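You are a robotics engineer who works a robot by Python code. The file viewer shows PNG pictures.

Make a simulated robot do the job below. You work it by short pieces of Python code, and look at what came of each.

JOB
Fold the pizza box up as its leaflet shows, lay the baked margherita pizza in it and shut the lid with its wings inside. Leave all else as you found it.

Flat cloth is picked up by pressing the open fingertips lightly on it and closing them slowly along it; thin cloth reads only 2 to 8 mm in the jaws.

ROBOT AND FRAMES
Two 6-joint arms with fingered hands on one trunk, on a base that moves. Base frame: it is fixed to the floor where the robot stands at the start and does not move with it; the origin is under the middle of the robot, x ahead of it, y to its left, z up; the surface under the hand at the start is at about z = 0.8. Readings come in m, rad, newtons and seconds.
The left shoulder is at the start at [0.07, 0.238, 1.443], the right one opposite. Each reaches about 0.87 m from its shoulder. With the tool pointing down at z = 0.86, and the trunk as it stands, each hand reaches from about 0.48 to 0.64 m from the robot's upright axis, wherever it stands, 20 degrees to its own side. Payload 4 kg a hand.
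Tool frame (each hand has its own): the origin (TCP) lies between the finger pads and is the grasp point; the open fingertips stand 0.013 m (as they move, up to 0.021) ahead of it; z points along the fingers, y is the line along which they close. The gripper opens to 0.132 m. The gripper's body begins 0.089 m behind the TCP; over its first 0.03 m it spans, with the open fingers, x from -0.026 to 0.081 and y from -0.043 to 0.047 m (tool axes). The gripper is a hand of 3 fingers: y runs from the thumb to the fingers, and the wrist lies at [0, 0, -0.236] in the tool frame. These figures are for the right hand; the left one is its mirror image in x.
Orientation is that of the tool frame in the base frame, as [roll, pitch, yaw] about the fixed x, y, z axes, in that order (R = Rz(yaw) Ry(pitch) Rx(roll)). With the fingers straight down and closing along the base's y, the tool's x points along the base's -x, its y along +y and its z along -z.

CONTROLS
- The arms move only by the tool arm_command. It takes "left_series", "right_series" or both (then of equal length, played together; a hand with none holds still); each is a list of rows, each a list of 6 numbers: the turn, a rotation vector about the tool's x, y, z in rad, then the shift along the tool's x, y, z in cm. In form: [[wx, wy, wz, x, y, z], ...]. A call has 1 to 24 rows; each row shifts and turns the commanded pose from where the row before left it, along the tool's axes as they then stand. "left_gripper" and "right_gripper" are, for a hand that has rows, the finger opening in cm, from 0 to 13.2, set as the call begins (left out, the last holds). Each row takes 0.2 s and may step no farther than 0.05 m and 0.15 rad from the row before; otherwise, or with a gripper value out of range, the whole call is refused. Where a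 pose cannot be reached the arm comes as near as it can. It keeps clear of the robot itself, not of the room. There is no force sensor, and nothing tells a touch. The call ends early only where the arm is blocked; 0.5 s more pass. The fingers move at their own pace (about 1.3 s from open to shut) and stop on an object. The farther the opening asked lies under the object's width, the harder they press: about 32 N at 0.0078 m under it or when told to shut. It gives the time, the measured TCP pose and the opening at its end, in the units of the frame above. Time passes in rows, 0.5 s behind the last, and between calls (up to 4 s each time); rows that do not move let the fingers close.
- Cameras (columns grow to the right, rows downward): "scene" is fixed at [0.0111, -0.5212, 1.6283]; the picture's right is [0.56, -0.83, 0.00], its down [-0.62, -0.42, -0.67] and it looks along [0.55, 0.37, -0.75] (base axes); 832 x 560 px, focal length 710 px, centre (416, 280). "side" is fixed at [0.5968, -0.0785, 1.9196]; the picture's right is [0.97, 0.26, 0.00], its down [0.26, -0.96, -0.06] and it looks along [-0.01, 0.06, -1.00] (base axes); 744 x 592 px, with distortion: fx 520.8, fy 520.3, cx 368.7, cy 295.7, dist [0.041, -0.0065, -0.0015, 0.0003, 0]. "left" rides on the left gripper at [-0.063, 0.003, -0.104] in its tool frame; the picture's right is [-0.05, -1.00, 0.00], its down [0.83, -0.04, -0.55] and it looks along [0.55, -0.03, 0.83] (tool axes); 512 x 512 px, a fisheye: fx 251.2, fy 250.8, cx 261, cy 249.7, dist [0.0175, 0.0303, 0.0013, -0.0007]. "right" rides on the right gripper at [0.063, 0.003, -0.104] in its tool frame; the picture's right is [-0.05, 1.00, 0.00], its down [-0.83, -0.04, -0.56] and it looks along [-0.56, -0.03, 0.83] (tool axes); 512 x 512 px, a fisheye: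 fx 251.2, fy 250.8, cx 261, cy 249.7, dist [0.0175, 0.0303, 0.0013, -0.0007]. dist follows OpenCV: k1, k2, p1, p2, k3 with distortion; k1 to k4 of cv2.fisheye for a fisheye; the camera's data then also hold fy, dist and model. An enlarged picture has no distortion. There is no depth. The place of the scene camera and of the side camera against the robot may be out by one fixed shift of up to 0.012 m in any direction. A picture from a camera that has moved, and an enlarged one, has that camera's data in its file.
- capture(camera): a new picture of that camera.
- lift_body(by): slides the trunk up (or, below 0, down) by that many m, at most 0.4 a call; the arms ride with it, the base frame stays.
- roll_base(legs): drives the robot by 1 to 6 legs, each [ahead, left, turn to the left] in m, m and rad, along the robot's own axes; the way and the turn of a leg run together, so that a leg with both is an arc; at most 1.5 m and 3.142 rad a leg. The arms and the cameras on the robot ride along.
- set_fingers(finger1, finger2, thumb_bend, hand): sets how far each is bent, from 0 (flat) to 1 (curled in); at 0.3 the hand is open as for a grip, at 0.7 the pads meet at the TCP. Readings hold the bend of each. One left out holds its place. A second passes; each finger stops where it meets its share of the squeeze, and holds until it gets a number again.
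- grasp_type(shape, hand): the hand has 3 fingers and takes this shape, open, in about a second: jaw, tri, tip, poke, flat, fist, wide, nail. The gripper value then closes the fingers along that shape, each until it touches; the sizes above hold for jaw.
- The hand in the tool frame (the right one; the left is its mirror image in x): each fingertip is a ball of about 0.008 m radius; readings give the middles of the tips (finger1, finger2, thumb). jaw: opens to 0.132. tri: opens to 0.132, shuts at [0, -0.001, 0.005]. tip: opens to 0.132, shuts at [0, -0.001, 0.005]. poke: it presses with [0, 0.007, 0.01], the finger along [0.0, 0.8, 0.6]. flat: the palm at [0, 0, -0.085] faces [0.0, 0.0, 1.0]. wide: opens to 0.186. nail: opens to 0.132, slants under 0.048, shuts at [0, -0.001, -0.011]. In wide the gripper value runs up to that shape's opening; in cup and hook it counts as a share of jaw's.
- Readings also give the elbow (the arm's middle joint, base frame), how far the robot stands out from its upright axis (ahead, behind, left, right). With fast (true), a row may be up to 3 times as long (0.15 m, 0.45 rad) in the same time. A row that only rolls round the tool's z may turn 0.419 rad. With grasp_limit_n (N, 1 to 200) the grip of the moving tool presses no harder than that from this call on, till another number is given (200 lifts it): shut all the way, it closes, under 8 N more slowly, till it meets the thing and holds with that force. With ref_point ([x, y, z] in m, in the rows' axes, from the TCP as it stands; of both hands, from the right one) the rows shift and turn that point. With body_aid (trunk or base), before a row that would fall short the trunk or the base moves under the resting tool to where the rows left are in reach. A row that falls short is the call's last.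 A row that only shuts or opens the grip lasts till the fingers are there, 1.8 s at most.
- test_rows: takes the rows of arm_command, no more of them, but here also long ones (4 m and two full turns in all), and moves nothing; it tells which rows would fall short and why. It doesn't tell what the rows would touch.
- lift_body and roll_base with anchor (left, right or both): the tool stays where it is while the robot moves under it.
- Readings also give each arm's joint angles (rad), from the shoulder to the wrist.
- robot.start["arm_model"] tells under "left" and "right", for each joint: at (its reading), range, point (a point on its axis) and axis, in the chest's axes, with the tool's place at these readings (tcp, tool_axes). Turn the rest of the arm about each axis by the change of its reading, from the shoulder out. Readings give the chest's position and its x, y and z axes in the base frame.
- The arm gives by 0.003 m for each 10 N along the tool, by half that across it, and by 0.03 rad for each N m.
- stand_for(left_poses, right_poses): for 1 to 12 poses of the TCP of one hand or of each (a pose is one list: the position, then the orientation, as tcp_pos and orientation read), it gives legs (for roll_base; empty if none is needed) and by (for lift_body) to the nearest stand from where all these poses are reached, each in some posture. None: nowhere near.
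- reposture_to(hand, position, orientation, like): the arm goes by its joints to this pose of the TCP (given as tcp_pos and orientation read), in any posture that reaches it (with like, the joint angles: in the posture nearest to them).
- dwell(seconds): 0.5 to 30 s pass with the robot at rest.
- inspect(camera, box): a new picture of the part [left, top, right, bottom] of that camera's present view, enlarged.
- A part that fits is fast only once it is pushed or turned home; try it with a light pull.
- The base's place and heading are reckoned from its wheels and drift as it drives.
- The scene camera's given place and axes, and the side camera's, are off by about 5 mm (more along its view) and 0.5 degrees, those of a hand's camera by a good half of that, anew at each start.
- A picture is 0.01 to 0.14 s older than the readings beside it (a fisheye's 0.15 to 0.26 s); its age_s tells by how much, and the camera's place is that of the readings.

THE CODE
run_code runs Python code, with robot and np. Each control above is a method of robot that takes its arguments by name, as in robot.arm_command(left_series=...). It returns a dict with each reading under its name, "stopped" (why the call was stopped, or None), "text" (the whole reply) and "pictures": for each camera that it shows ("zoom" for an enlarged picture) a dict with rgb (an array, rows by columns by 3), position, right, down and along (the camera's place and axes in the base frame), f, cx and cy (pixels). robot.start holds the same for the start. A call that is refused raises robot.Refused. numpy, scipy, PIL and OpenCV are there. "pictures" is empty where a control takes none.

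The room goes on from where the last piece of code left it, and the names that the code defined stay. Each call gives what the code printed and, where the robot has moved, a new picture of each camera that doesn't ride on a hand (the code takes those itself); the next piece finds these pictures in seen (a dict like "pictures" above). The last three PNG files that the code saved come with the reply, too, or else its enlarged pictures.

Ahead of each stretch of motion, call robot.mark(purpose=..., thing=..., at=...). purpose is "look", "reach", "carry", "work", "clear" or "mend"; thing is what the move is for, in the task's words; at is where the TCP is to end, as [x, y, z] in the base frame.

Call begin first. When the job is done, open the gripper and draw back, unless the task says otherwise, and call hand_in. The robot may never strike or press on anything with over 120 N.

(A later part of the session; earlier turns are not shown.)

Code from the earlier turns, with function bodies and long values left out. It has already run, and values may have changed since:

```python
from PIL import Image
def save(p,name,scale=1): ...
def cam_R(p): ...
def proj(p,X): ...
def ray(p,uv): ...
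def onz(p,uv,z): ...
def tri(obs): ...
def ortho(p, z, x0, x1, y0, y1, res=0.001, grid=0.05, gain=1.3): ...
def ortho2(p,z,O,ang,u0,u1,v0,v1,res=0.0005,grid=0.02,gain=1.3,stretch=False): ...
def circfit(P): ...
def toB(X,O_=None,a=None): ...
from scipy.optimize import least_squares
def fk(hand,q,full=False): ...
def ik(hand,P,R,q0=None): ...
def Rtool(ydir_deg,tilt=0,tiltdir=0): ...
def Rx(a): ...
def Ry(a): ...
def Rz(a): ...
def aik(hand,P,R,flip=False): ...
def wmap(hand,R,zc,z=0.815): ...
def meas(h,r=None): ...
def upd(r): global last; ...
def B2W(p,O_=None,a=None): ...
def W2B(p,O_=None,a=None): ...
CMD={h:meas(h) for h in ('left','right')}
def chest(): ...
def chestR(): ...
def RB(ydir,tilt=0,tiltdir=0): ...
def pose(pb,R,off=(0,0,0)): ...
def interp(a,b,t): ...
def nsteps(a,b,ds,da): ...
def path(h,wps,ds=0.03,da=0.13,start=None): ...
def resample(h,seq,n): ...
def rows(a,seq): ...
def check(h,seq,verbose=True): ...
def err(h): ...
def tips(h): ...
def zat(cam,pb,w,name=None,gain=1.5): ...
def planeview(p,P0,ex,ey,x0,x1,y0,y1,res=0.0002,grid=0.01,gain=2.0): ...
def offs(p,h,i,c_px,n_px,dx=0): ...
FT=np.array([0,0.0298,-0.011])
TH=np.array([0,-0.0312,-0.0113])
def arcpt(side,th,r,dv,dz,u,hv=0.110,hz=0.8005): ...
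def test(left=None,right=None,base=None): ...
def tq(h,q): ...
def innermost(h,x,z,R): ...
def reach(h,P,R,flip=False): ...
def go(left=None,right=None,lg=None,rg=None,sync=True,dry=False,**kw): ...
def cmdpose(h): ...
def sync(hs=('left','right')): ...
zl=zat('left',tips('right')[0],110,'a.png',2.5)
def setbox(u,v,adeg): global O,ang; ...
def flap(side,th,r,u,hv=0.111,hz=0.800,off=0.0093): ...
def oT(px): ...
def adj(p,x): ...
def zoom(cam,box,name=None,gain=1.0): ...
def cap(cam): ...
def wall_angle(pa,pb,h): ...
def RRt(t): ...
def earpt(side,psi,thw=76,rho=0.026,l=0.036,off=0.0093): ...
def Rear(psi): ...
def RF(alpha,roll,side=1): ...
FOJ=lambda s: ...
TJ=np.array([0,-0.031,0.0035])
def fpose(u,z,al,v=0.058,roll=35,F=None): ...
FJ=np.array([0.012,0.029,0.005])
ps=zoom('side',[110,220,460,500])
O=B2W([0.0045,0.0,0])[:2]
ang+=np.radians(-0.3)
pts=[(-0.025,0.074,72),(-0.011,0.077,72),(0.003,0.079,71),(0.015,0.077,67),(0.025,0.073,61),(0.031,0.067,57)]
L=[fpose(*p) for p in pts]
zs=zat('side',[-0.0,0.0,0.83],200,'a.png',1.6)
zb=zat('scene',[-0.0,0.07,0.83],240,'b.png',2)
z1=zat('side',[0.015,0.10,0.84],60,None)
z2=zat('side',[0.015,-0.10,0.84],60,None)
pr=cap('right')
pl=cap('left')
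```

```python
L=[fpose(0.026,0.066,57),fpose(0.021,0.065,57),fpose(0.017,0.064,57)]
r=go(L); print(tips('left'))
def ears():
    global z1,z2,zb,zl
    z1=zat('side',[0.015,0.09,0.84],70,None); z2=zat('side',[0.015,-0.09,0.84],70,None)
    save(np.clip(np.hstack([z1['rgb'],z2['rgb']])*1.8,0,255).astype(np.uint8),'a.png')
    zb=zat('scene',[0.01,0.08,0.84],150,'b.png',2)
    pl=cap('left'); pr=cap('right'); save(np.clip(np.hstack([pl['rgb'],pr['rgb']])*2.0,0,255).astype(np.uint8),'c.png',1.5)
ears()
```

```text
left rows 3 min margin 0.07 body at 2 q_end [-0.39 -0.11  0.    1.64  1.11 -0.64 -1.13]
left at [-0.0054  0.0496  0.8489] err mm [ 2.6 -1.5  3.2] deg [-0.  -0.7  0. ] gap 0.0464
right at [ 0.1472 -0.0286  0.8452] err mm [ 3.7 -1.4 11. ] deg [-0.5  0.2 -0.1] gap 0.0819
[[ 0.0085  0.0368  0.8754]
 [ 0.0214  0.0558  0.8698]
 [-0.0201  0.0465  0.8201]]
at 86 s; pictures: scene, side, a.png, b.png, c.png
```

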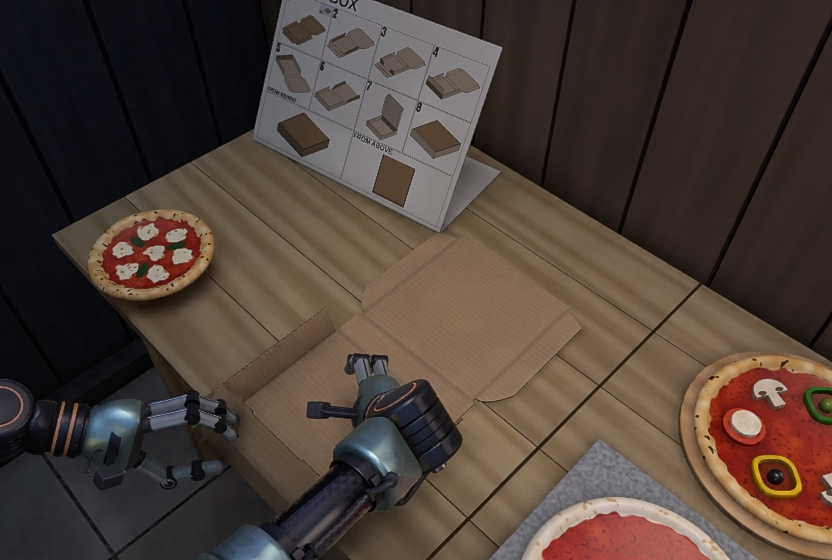

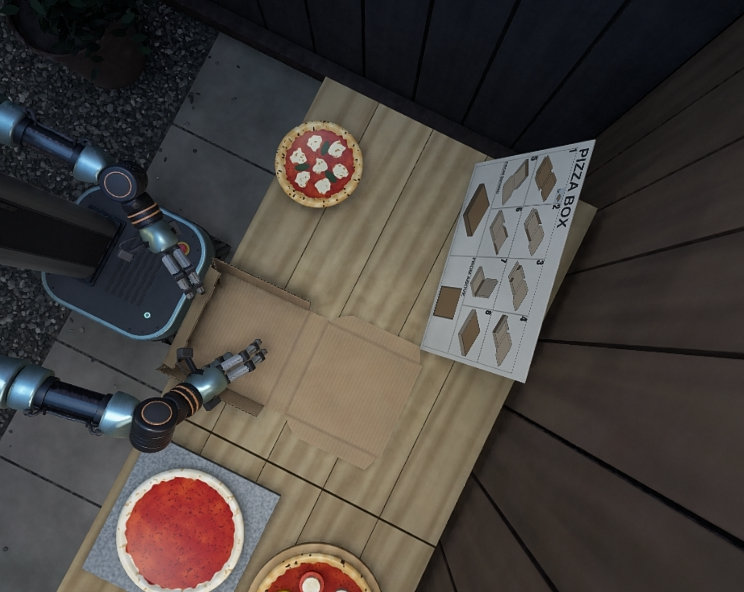

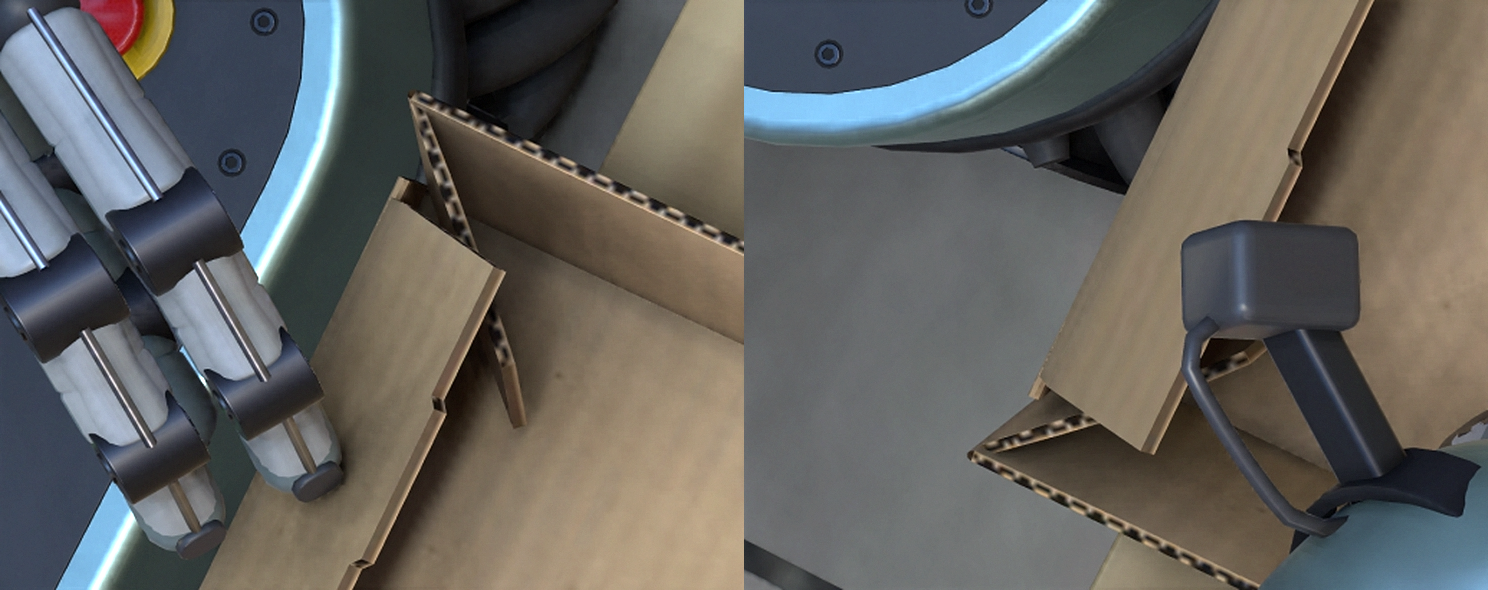

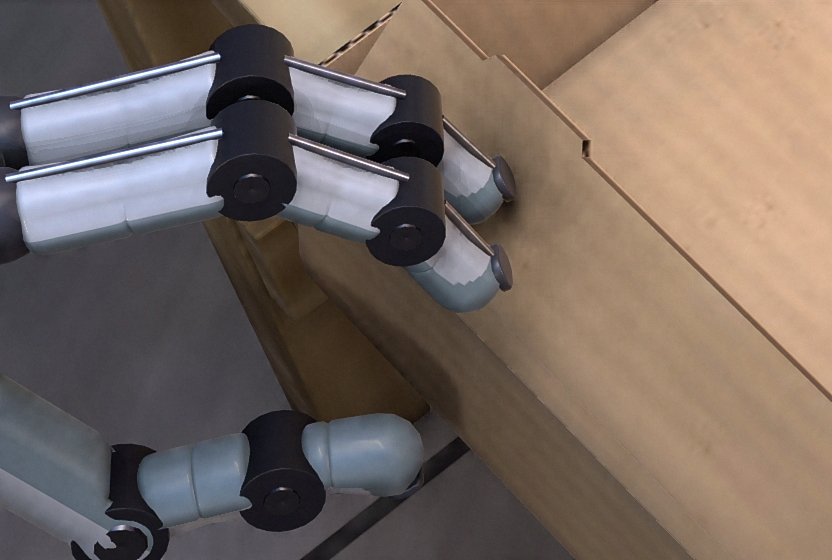

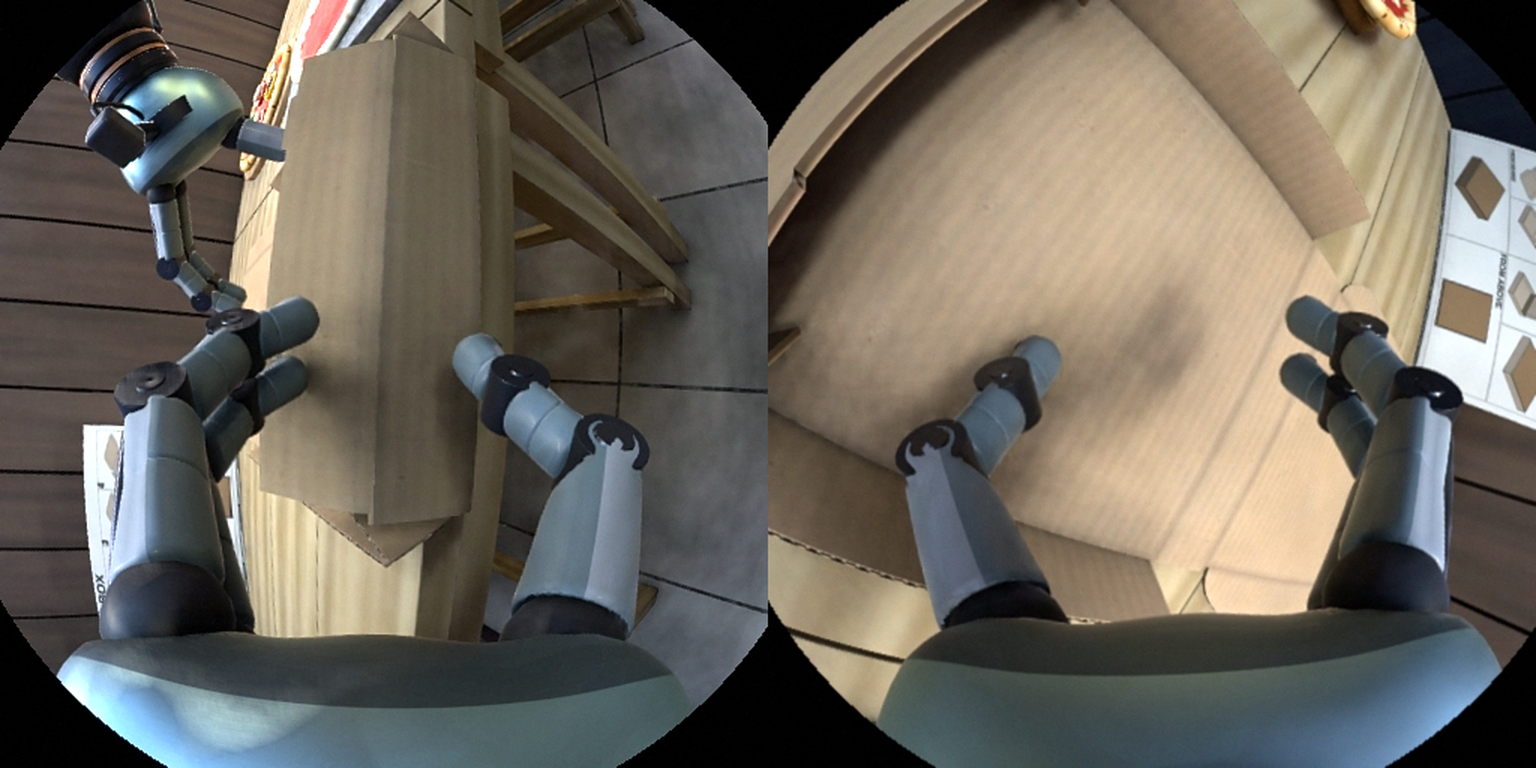

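```python
def boxpts(b,f1,f2,wl,wr,el,er):
    d={}; D=np.radians
    def dirv(a): return np.array([-np.cos(D(a)),0,np.sin(D(a))])
    A=np.array([0,0,0.8])+0.044*dirv(b); Bp=A+0.006*dirv(b+f1); C=Bp+0.042*dirv(b+f1+f2); T=Bp+0.045*dirv(b+f1+f2)
    for s,n in ((1,'L'),(-1,'R')):
        v=np.array([0,s,0.])
        d['outer'+n]=A+v*0.113; d['spine'+n]=Bp+v*0.108; d['inner'+n]=C+v*0.1065; d['tabo'+n]=T+v*0.077; d['tabi'+n]=T+v*0.045
        t,p=D(wl if s>0 else wr),D(el if s>0 else er)
        e=np.array([0,s*np.cos(t),np.sin(t)]); nn=np.array([0,-s*np.sin(t),np.cos(t)]); H=np.array([0.003,s*0.111,0.8]); dd=-np.cos(p)*np.array([1.,0,0])+np.sin(p)*nn
        d['wall'+n]=H+0.043*e; d['wallrear'+n]=H+0.043*e+[0.226,0,0]; d['eartop'+n]=H+0.032*e+0.055*dd; d['earbot'+n]=H+0.003*e+0.055*dd; d['earkink'+n]=H+0.041*e+0.039*dd
    return d
def fitbox(obs,x0):
    x0=np.array(x0,float)
    def f(x):
        d=boxpts(*x); return np.r_[np.concatenate([proj(p,B2W(d[k]))-uv for p,k,uv in obs]),0.02*(x-x0),0.1*(x[1]-x[2])]
    s=least_squares(f,x0); print('beta,f1,f2,wl,wr,el,er',s.x.round(1),'res',s.fun[:2*len(obs)].round(0)); return s.x
xb=fitbox([(z1,'wallL',(414,95)),(z1,'outerL',(405,180)),(z1,'spineL',(394,200)),(z1,'innerL',(499,269)),(z1,'eartopL',(509,365)),(z1,'earbotL',(519,427)),(z1,'taboL',(440,410)),
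 (z2,'wallR',(228,456)),(z2,'outerR',(293,397)),(z2,'innerR',(404,451)),(zb,'taboL',(500,58)),(zb,'tabiL',(586,140))],[95,25,25,70,70,130,130])
```

```text
beta,f1,f2,wl,wr,el,er [102.9   6.1  30.9  65.7  67.7 138.  130. ] res [-4.  3. -4.  3. -4.  7. -2.  0. -2. -5. -0. -1. -3.  6.  5.  1. -2.  8. -1. 13. -1. -3.  3.  3.]
at 86 s; pictures: none, as the robot has not moved
```

```python
L=[fpose(0.026,0.066,54),fpose(0.033,0.065,50),fpose(0.039,0.060,46)]
r=go(L); print(tips('left')); ears()
import shutil; shutil.copy('a.png','d.png')
L=[fpose(0.035,0.057,48),fpose(0.029,0.056,50),fpose(0.023,0.055,52)]
r=go(L); print(tips('left')); ears()
save(np.vstack([np.array(Image.open('d.png')),np.array(Image.open('a.png'))]),'a.png')
```

```text
left rows 3 min margin 0.07 body at 1 q_end [-0.29 -0.11  0.    1.68  0.79 -0.81 -0.71]
left at [0.0114 0.0509 0.8495] err mm [ 0.4 -0.1  2.7] deg [-0.1 -0.6 -0. ] gap 0.0438
right at [ 0.1471 -0.0286  0.8452] err mm [ 3.6 -1.4 11. ] deg [-0.3  0.1 -0.2] gap 0.0819
[[ 0.0302  0.0382  0.8728]
 [ 0.0366  0.0589  0.8611]
 [-0.0085  0.0479  0.824 ]]
left rows 3 min margin 0.07 body at 1 q_end [-0.35 -0.11  0.    1.64  0.97 -0.69 -0.95]
left at [-0.0011  0.0504  0.8418] err mm [ 2.4 -0.6  2.9] deg [ 0.  -0.4  0.1] gap 0.0479
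right at [ 0.1471 -0.0285  0.8447] err mm [ 3.5 -1.3 10.5] deg [-0.4  0.1 -0.3] gap 0.0812
[[ 0.0152  0.0377  0.8669]
 [ 0.0302  0.0566  0.863 ]
 [-0.0183  0.0474  0.8144]]
at 88 s; pictures: scene, side, b.png, c.png, a.png
```

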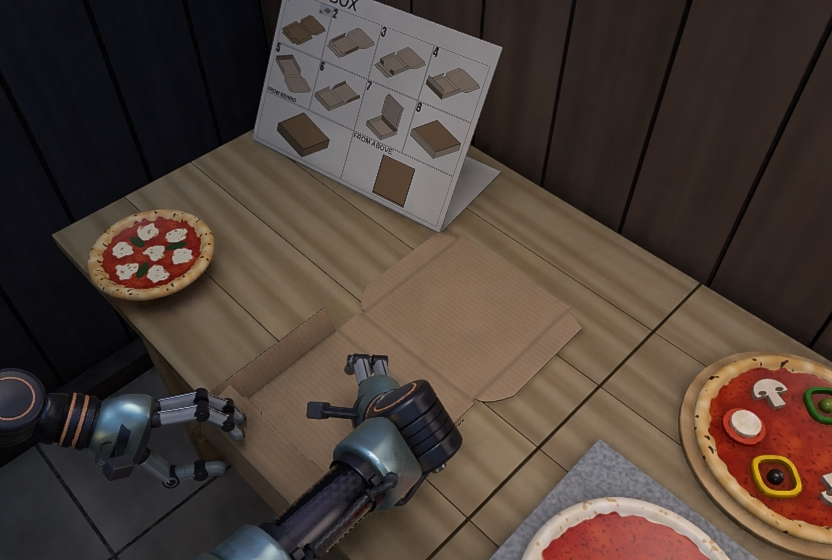

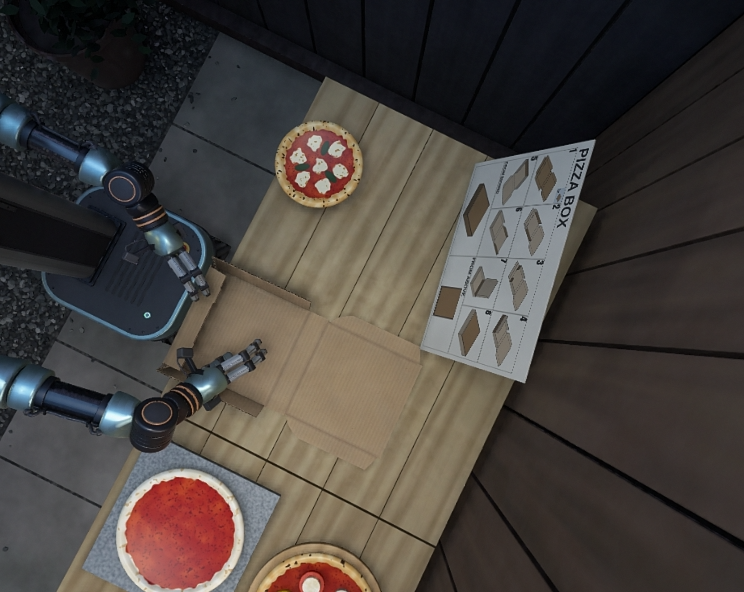

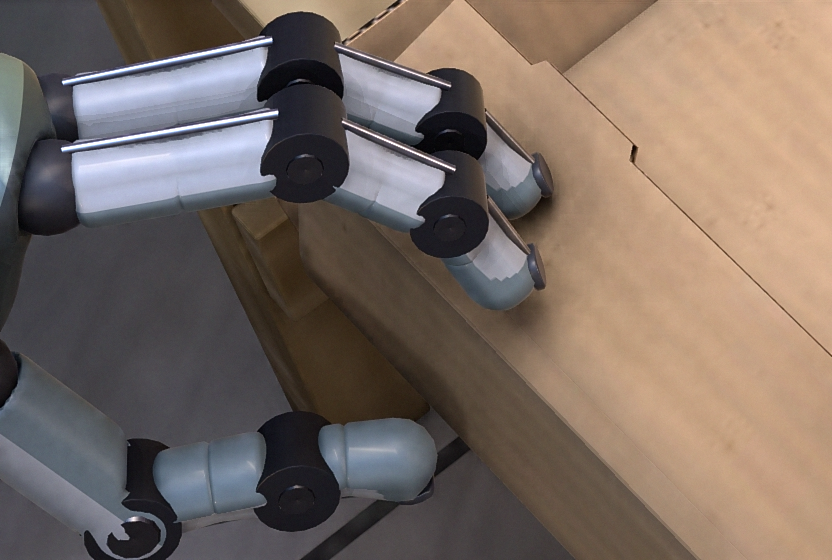

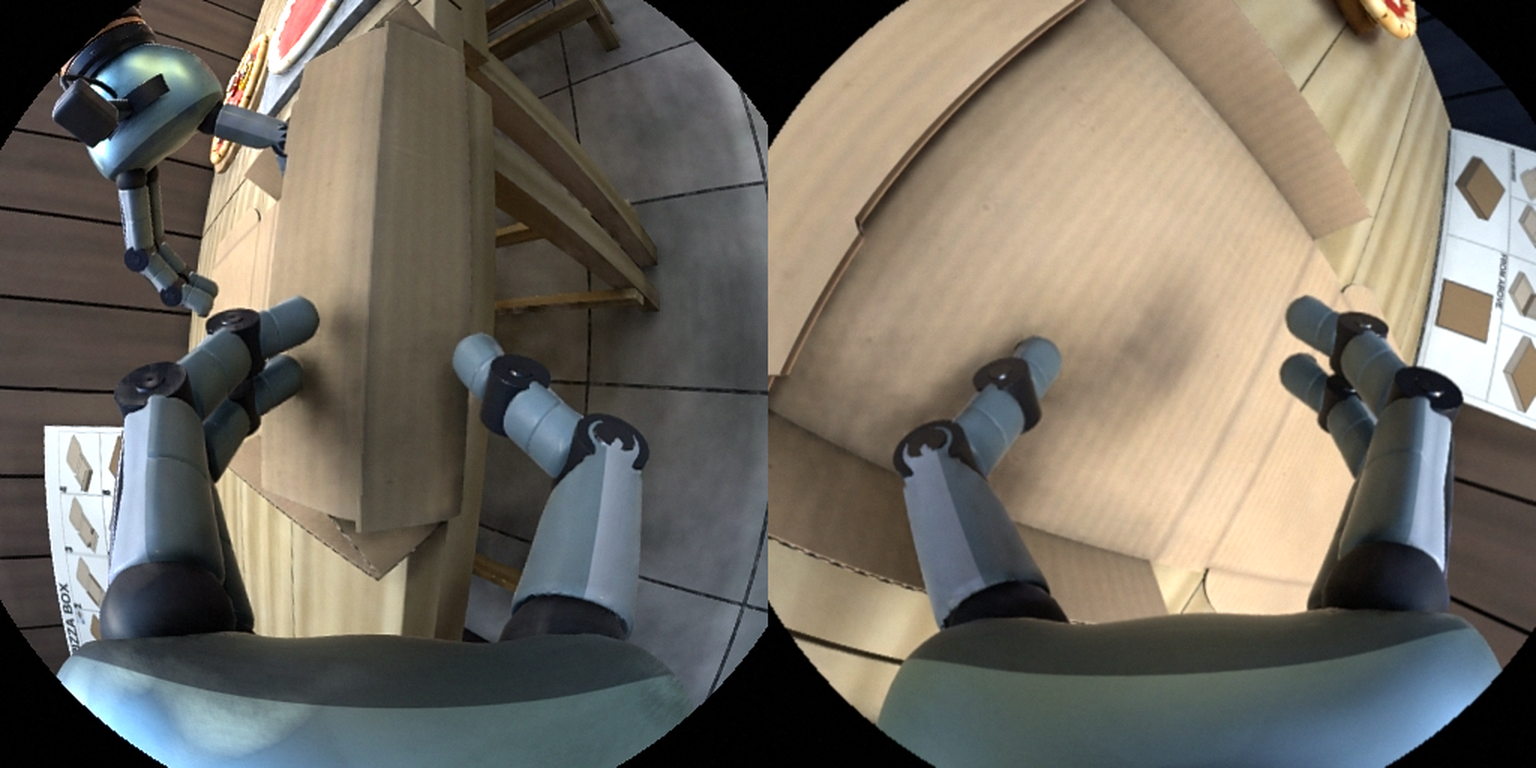

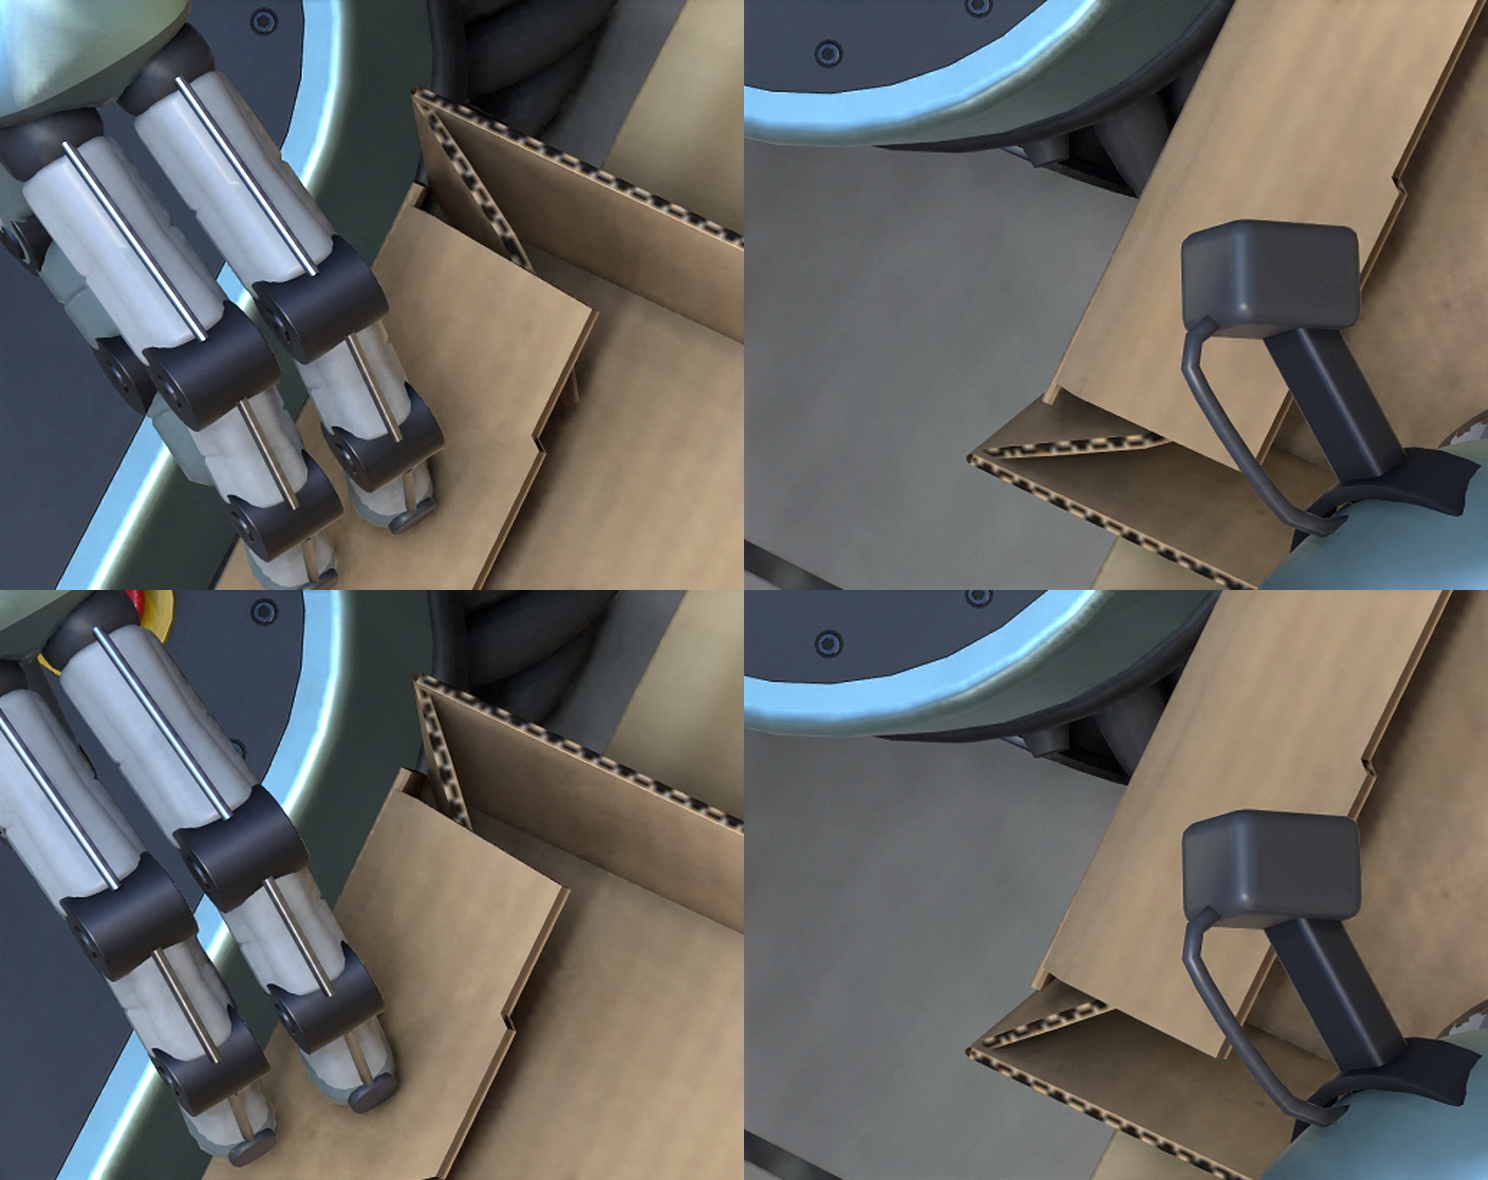

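```python
L=[fpose(0.017,0.0545,52),fpose(0.011,0.054,52),fpose(0.006,0.054,52)]
r=go(L); print(tips('left')); ears()
```

```text
left rows 3 min margin 0.06 body at 2 q_end [-0.4  -0.12  0.    1.67  0.99 -0.69 -0.98]
left at [-0.0193  0.0501  0.842 ] err mm [ 1.2 -0.9  4.1] deg [ 0.  -0.4  0.1] gap 0.0438
right at [ 0.146  -0.0279  0.8451] err mm [ 2.4 -0.7 10.9] deg [-0.4  0.1 -0. ] gap 0.0823
[[-0.003   0.0373  0.8671]
 [ 0.0042  0.0571  0.8555]
 [-0.0365  0.0471  0.8146]]
at 89 s; pictures: scene, side, a.png, b.png, c.png
```

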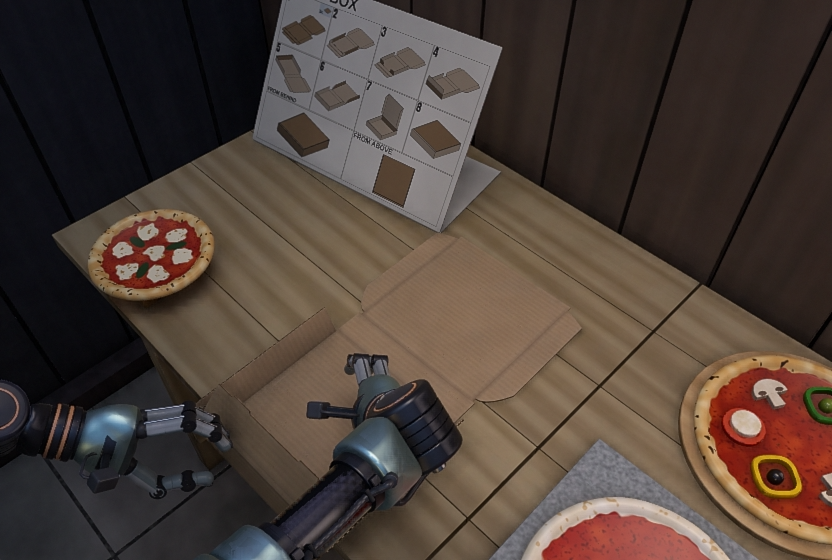

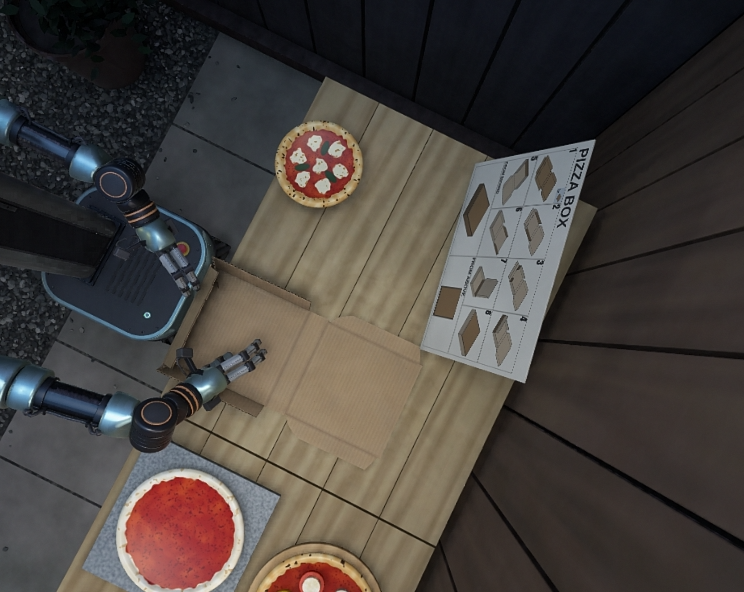

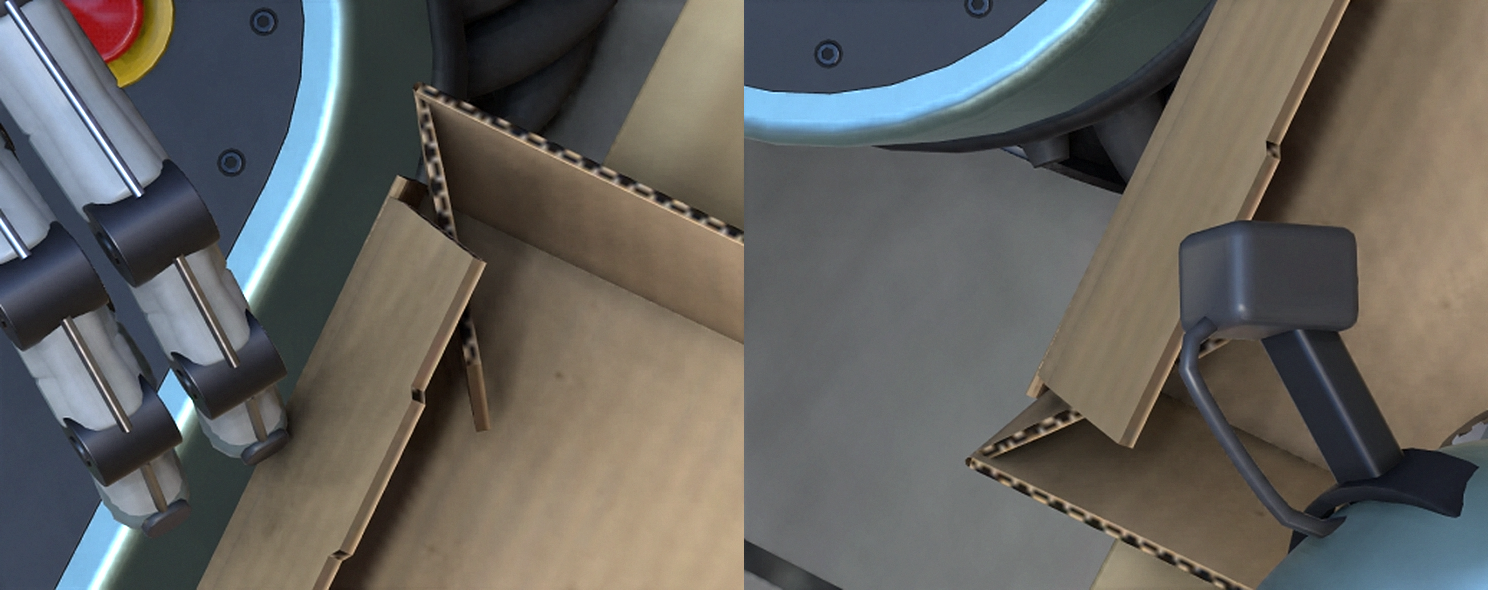

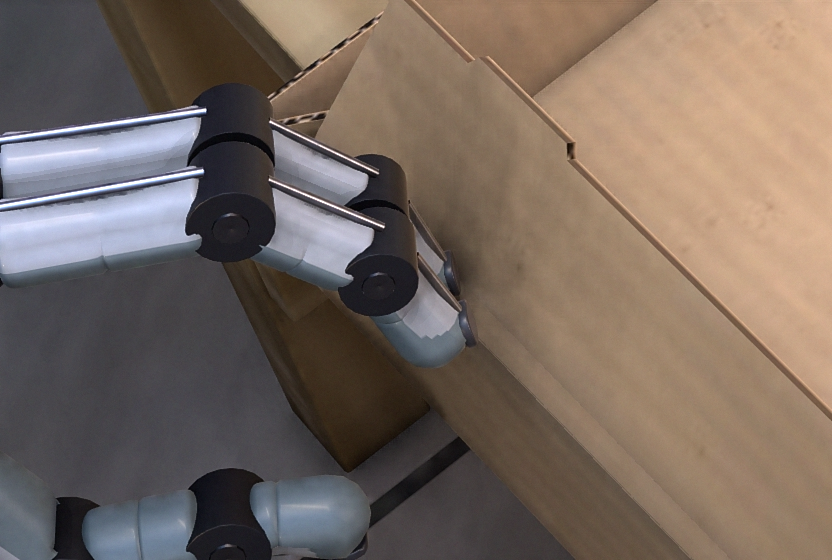

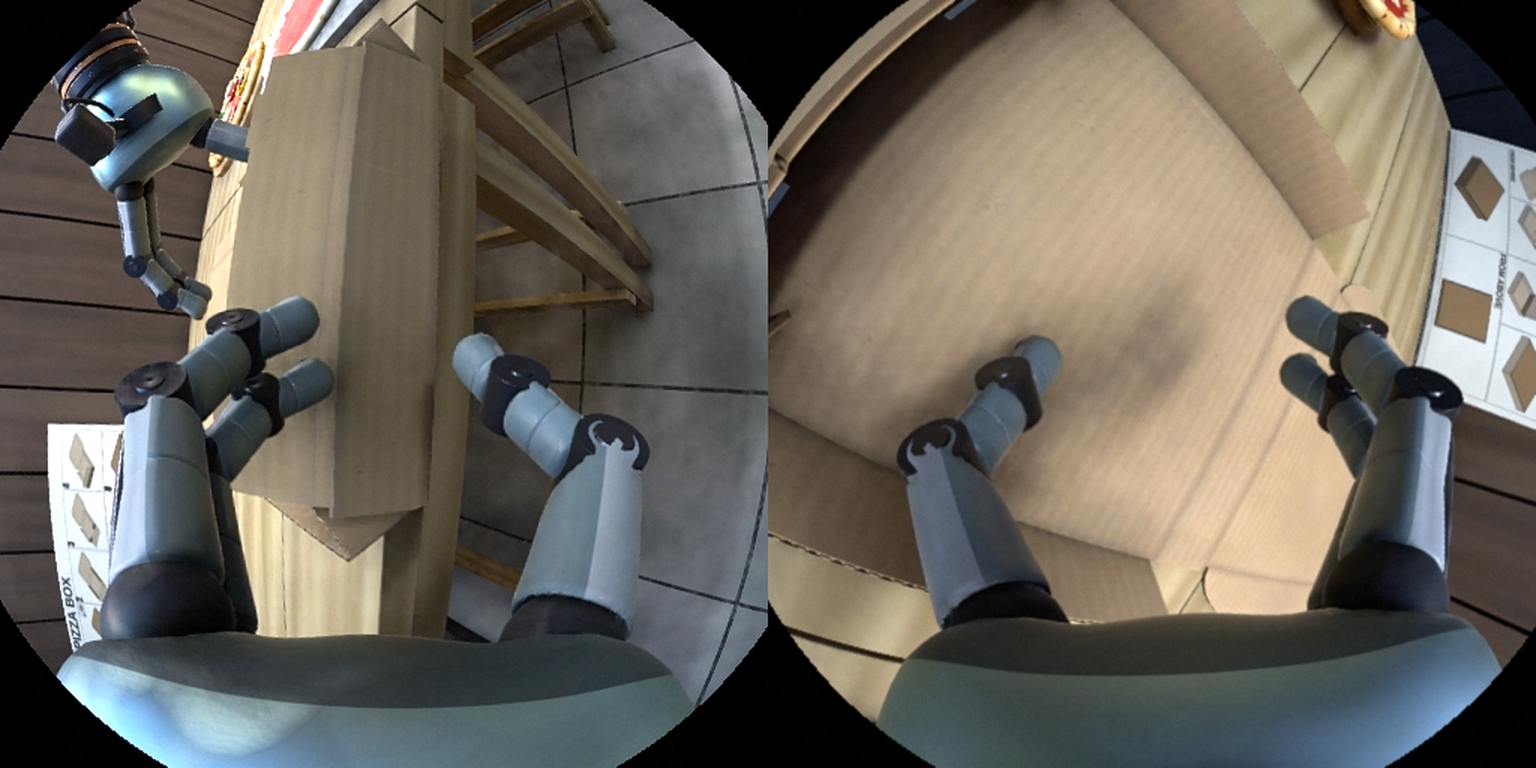

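```python
L=[fpose(-0.008,0.060,56),fpose(-0.024,0.064,60),fpose(-0.040,0.066,64),fpose(-0.055,0.067,68)]
Pm,Rm=meas('right'); P0,R0=CMD['right']
RP=RB(90,6,-90)
Rr=[CMD['right']]*3+[(P0+0.9*(Pm-P0),R0),(Pm+np.array([0,0,0.025]),R0)]
Rr+=path('right',[pose([0.145,-0.075,0.885],RB(62,26,-100)),pose([0.142,-0.123,0.87],RP),pose([0.142,-0.122,0.822],RP)+(0.017,)],ds=0.03,da=0.145,start=Rr[-1])
for p in Rr: print(W2B(p[0]+p[1]@TH),W2B(p[0]+p[1]@FT))
go(L,Rr,sync=False,dry=True)
print(test(right=Rr[4::2]+[Rr[-1],pose([0.142,-0.106,0.815],RP)]))
```

```text
[ 0.1214 -0.0501  0.825 ] [ 0.1605 -0.0187  0.8597]
[ 0.1214 -0.0501  0.825 ] [ 0.1605 -0.0187  0.8597]
[ 0.1214 -0.0501  0.825 ] [ 0.1605 -0.0187  0.8597]
[ 0.1236 -0.0507  0.8348] [ 0.1626 -0.0193  0.8695]
[ 0.1238 -0.0508  0.8609] [ 0.1629 -0.0194  0.8956]
[ 0.1257 -0.0691  0.8678] [ 0.1614 -0.0315  0.8998]
[ 0.1278 -0.087   0.8749] [ 0.1597 -0.0437  0.9037]
[ 0.13   -0.1045  0.8821] [ 0.1577 -0.0563  0.9073]
[ 0.1323 -0.1155  0.8811] [ 0.1549 -0.0632  0.903 ]
[ 0.1347 -0.1261  0.8802] [ 0.1519 -0.0705  0.8985]
[ 0.1371 -0.1362  0.8794] [ 0.1487 -0.0781  0.8938]
[ 0.1396 -0.146   0.8787] [ 0.1454 -0.0861  0.889 ]
[ 0.142  -0.1552  0.878 ] [ 0.142  -0.0945  0.8841]
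[ 0.142  -0.1549  0.862 ] [ 0.142  -0.0942  0.8681]
[ 0.142  -0.1545  0.846 ] [ 0.142  -0.0938  0.8521]
[ 0.142  -0.1542  0.83  ] [ 0.142  -0.0935  0.8361]
left rows 16 min margin 0.06 body at 1 q_end [-0.56 -0.11  0.    1.62  1.66 -0.61 -1.8 ]
right rows 16 min margin 0.06 body at 4 q_end [ 0.7  -0.19  0.    0.61 -0.04 -1.31 -1.46]
every row is in reach
right fingertips at the last pose, as now bent (base frame): [[0.338, -0.229, 0.815], [0.361, -0.233, 0.815], [0.333, -0.325, 0.805]]
at 89 s; pictures: scene, side
```

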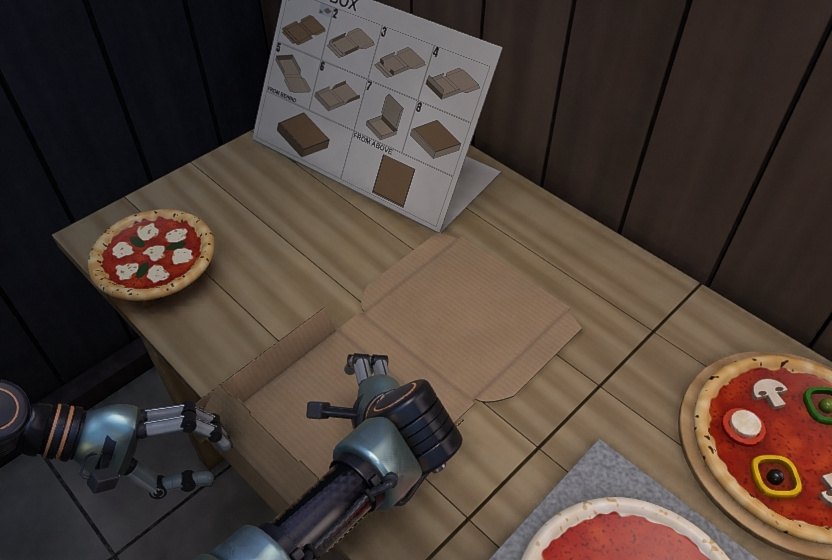

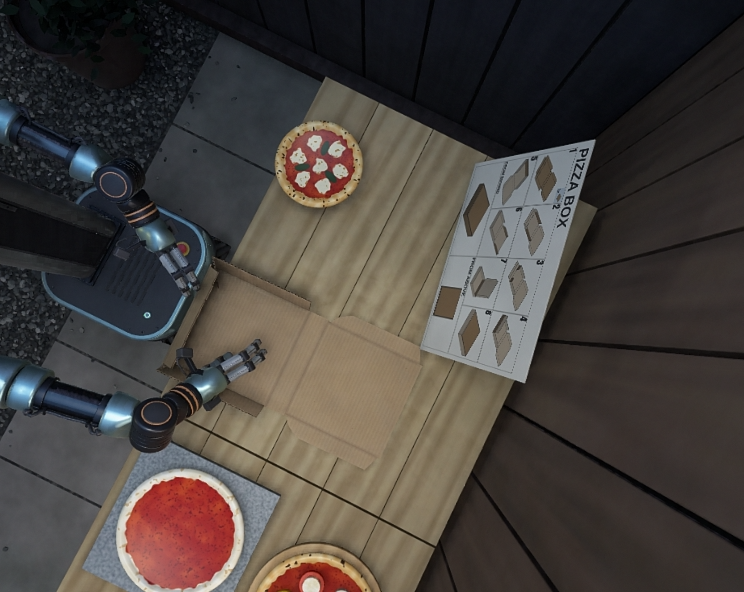

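```python
robot.mark(purpose='mend',thing='front wall of the box',at=list(L[-1][0]))
r=go(L)
robot.mark(purpose='reach',thing='right side wall of the box',at=list(Rr[-1][0]))
r=go(right=Rr[3:],rg=4.4); print(tips('right'))
ps=zoom('side',[110,220,460,500]);save(ortho2(ps,0.801,O,ang,-0.1,0.52,-0.19,0.22,res=0.0006,grid=0.02,stretch=2.5),'a.png')
pr=cap('right'); save(np.clip(pr['rgb']*2.0,0,255).astype(np.uint8),'b.png',1.6)
zb=zat('scene',[0.0,0.07,0.83],240,'c.png',2)
```

```text
left rows 4 min margin 0.06 body at 1 q_end [-0.56 -0.11  0.    1.62  1.66 -0.61 -1.8 ]
left at [-0.0755  0.0509  0.844 ] err mm [ 0.6 -0.2 -0.2] deg [ 0.3 -0.1  0. ] gap 0.0455
right at [ 0.1464 -0.027   0.8452] err mm [ 2.9  0.2 11. ] deg [-0.4  0.1 -0. ] gap 0.081
right rows 13 min margin 0.06 body at 1 q_end [ 0.69 -0.19  0.    0.63 -0.05 -1.32 -1.46]
left at [-0.0737  0.0493  0.8435] err mm [ 2.4 -1.7 -0.7] deg [ 0.1 -0.1  0.1] gap 0.0455
right at [ 0.1413 -0.1216  0.8219] err mm [-0.7  0.4 -0.1] deg [-0.2  0.1  0. ] gap 0.0427
[[ 0.1292 -0.0932  0.8363]
 [ 0.1537 -0.0926  0.8351]
 [ 0.1415 -0.1532  0.8307]]
at 94 s; pictures: scene, side, a.png, b.png, c.png
```

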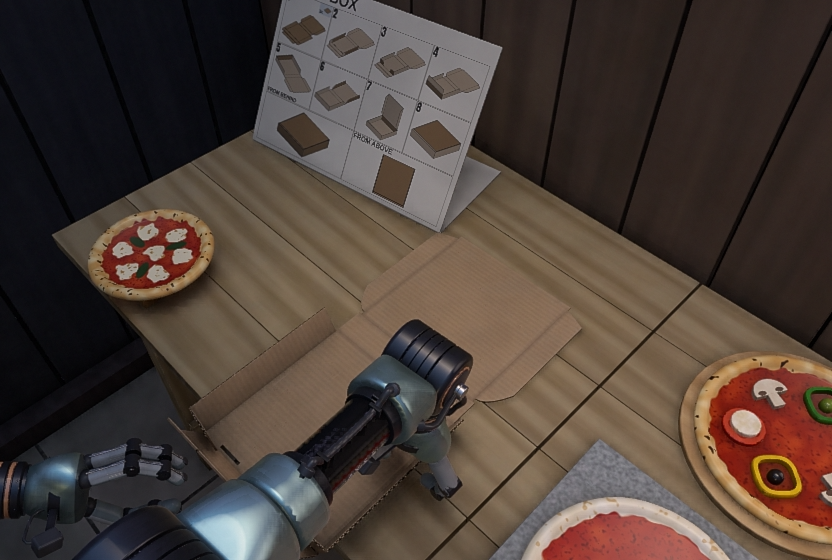

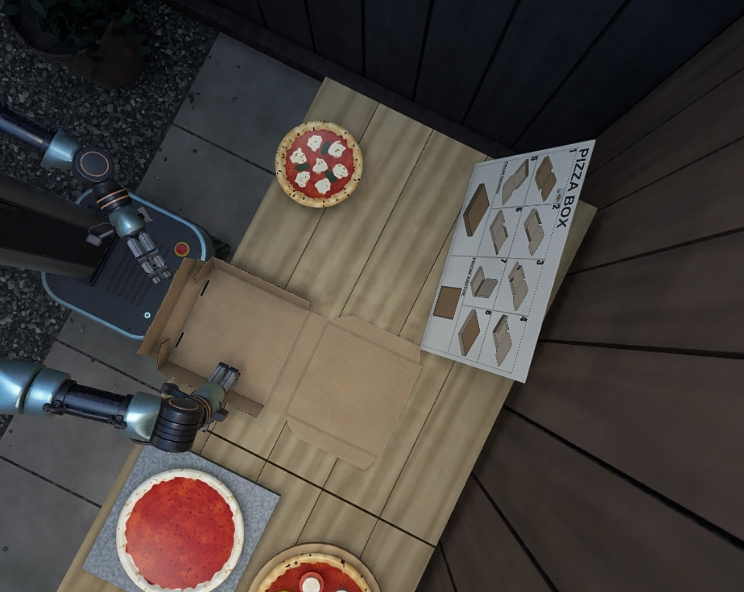

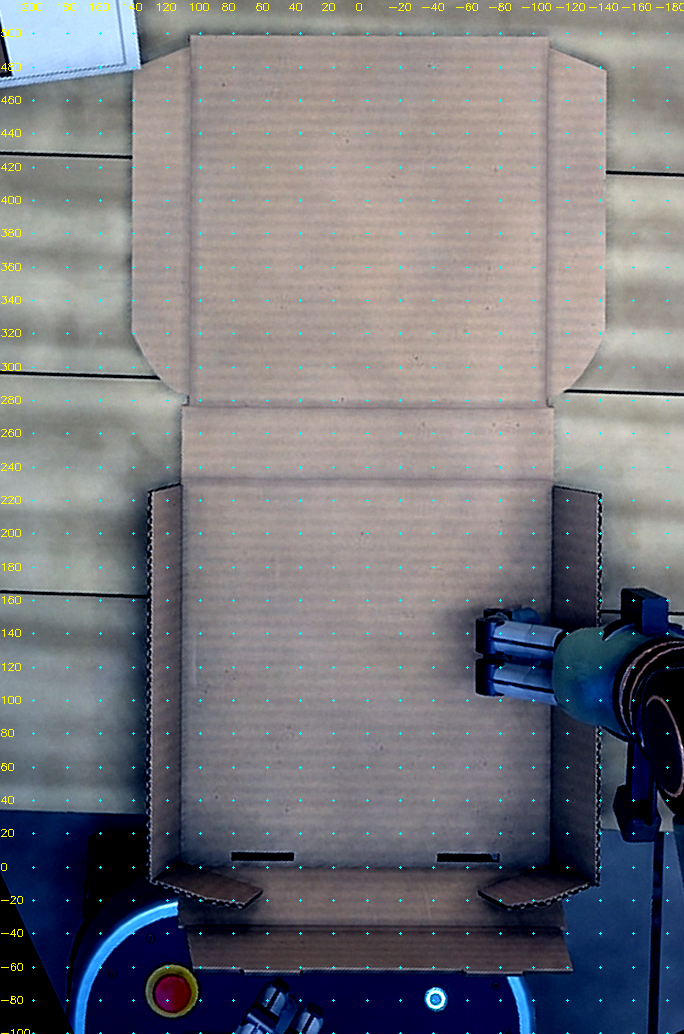

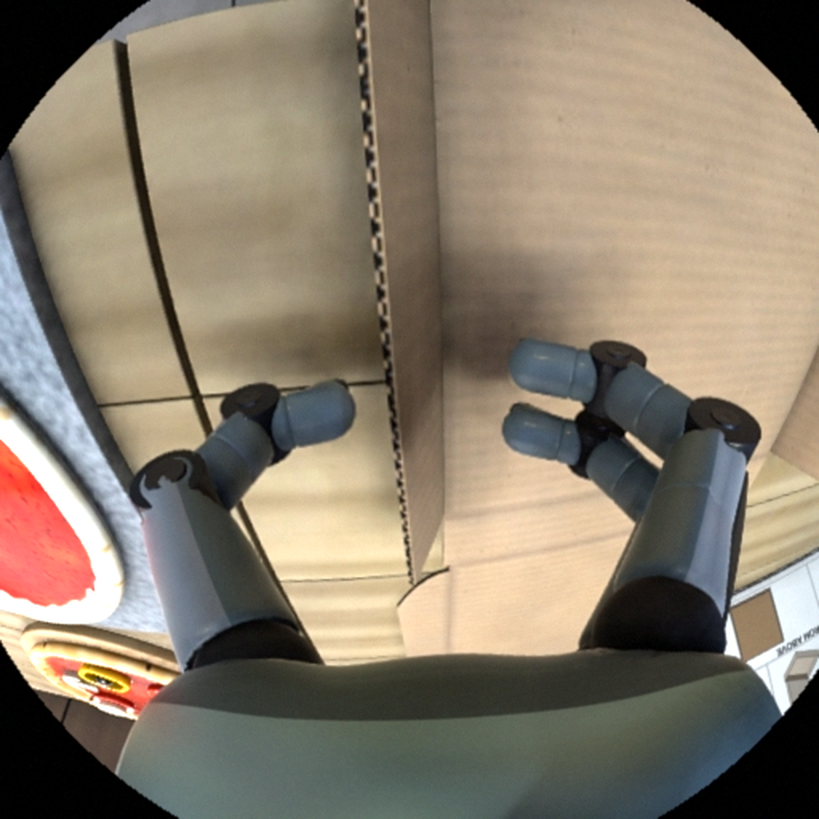

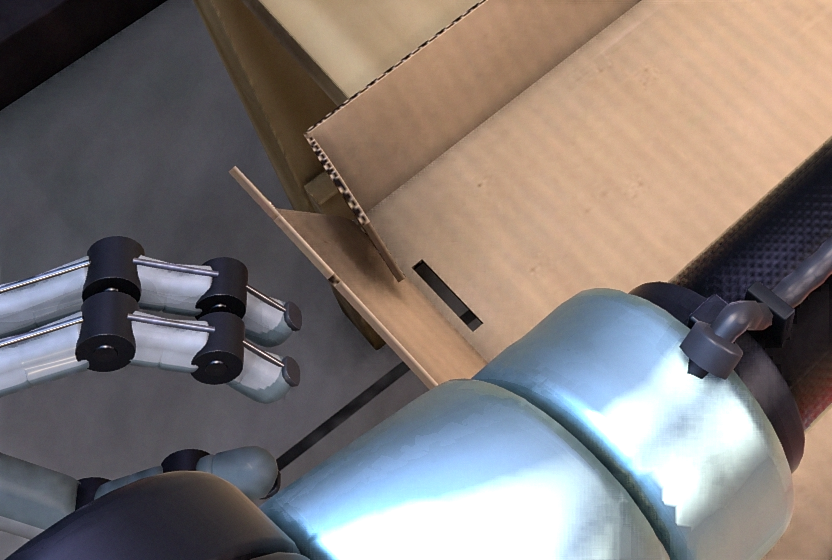

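```python
RP=RB(90,4,-90)
Rr=[pose([0.142,-0.1215,0.820],RP)]*4
robot.mark(purpose='work',thing='right side wall of the box',at=list(pose([0.142,-0.108,0.815],RP)[0]))
r=go(right=Rr,rg=0.0); print(tips('right'))
Rr=[pose([0.142,-0.121,0.816],RP),pose([0.142,-0.118,0.813],RP),pose([0.142,-0.113,0.8125],RP),pose([0.142,-0.108,0.8125],RP)]
r=go(right=Rr); print(tips('right'))
ps=zoom('side',[110,220,460,500]);save(ortho2(ps,0.801,O,ang,-0.1,0.52,-0.19,0.22,res=0.0006,grid=0.02,stretch=2.5),'a.png')
pr=cap('right'); save(np.clip(pr['rgb']*2.0,0,255).astype(np.uint8),'b.png',1.6)
z2=zat('side',[0.02,-0.10,0.83],70,'c.png',1.8)
```

```text
right rows 4 min margin 0.09 body at 0 q_end [ 0.68 -0.21  0.    0.64 -0.1  -1.32 -1.44]
left at [-0.0737  0.0494  0.8434] err mm [ 2.3 -1.6 -0.8] deg [ 0.1 -0.1  0.1] gap 0.0455
right at [ 0.142  -0.1216  0.8198] err mm [-0.  -0.1 -0.2] deg [ 0.  -0.  -0.1] gap 0.0157
[[ 0.1293 -0.108   0.8317]
 [ 0.1537 -0.109   0.8321]
 [ 0.1421 -0.1413  0.8304]]
right rows 4 min margin 0.08 body at 3 q_end [ 0.72 -0.23  0.    0.54 -0.11 -1.26 -1.41]
left at [-0.0768  0.0501  0.8445] err mm [-0.7 -0.9  0.3] deg [ 0.2 -0.2  0. ] gap 0.0455
right at [ 0.1429 -0.1111  0.817 ] err mm [ 0.9 -3.1  4.5] deg [ 0.  -0.3 -0.1] gap 0.0011
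[[ 0.1301 -0.1066  0.829 ]
 [ 0.1544 -0.1066  0.83  ]
 [ 0.1416 -0.1218  0.8299]]
at 96 s; pictures: scene, side, a.png, b.png, c.png
```

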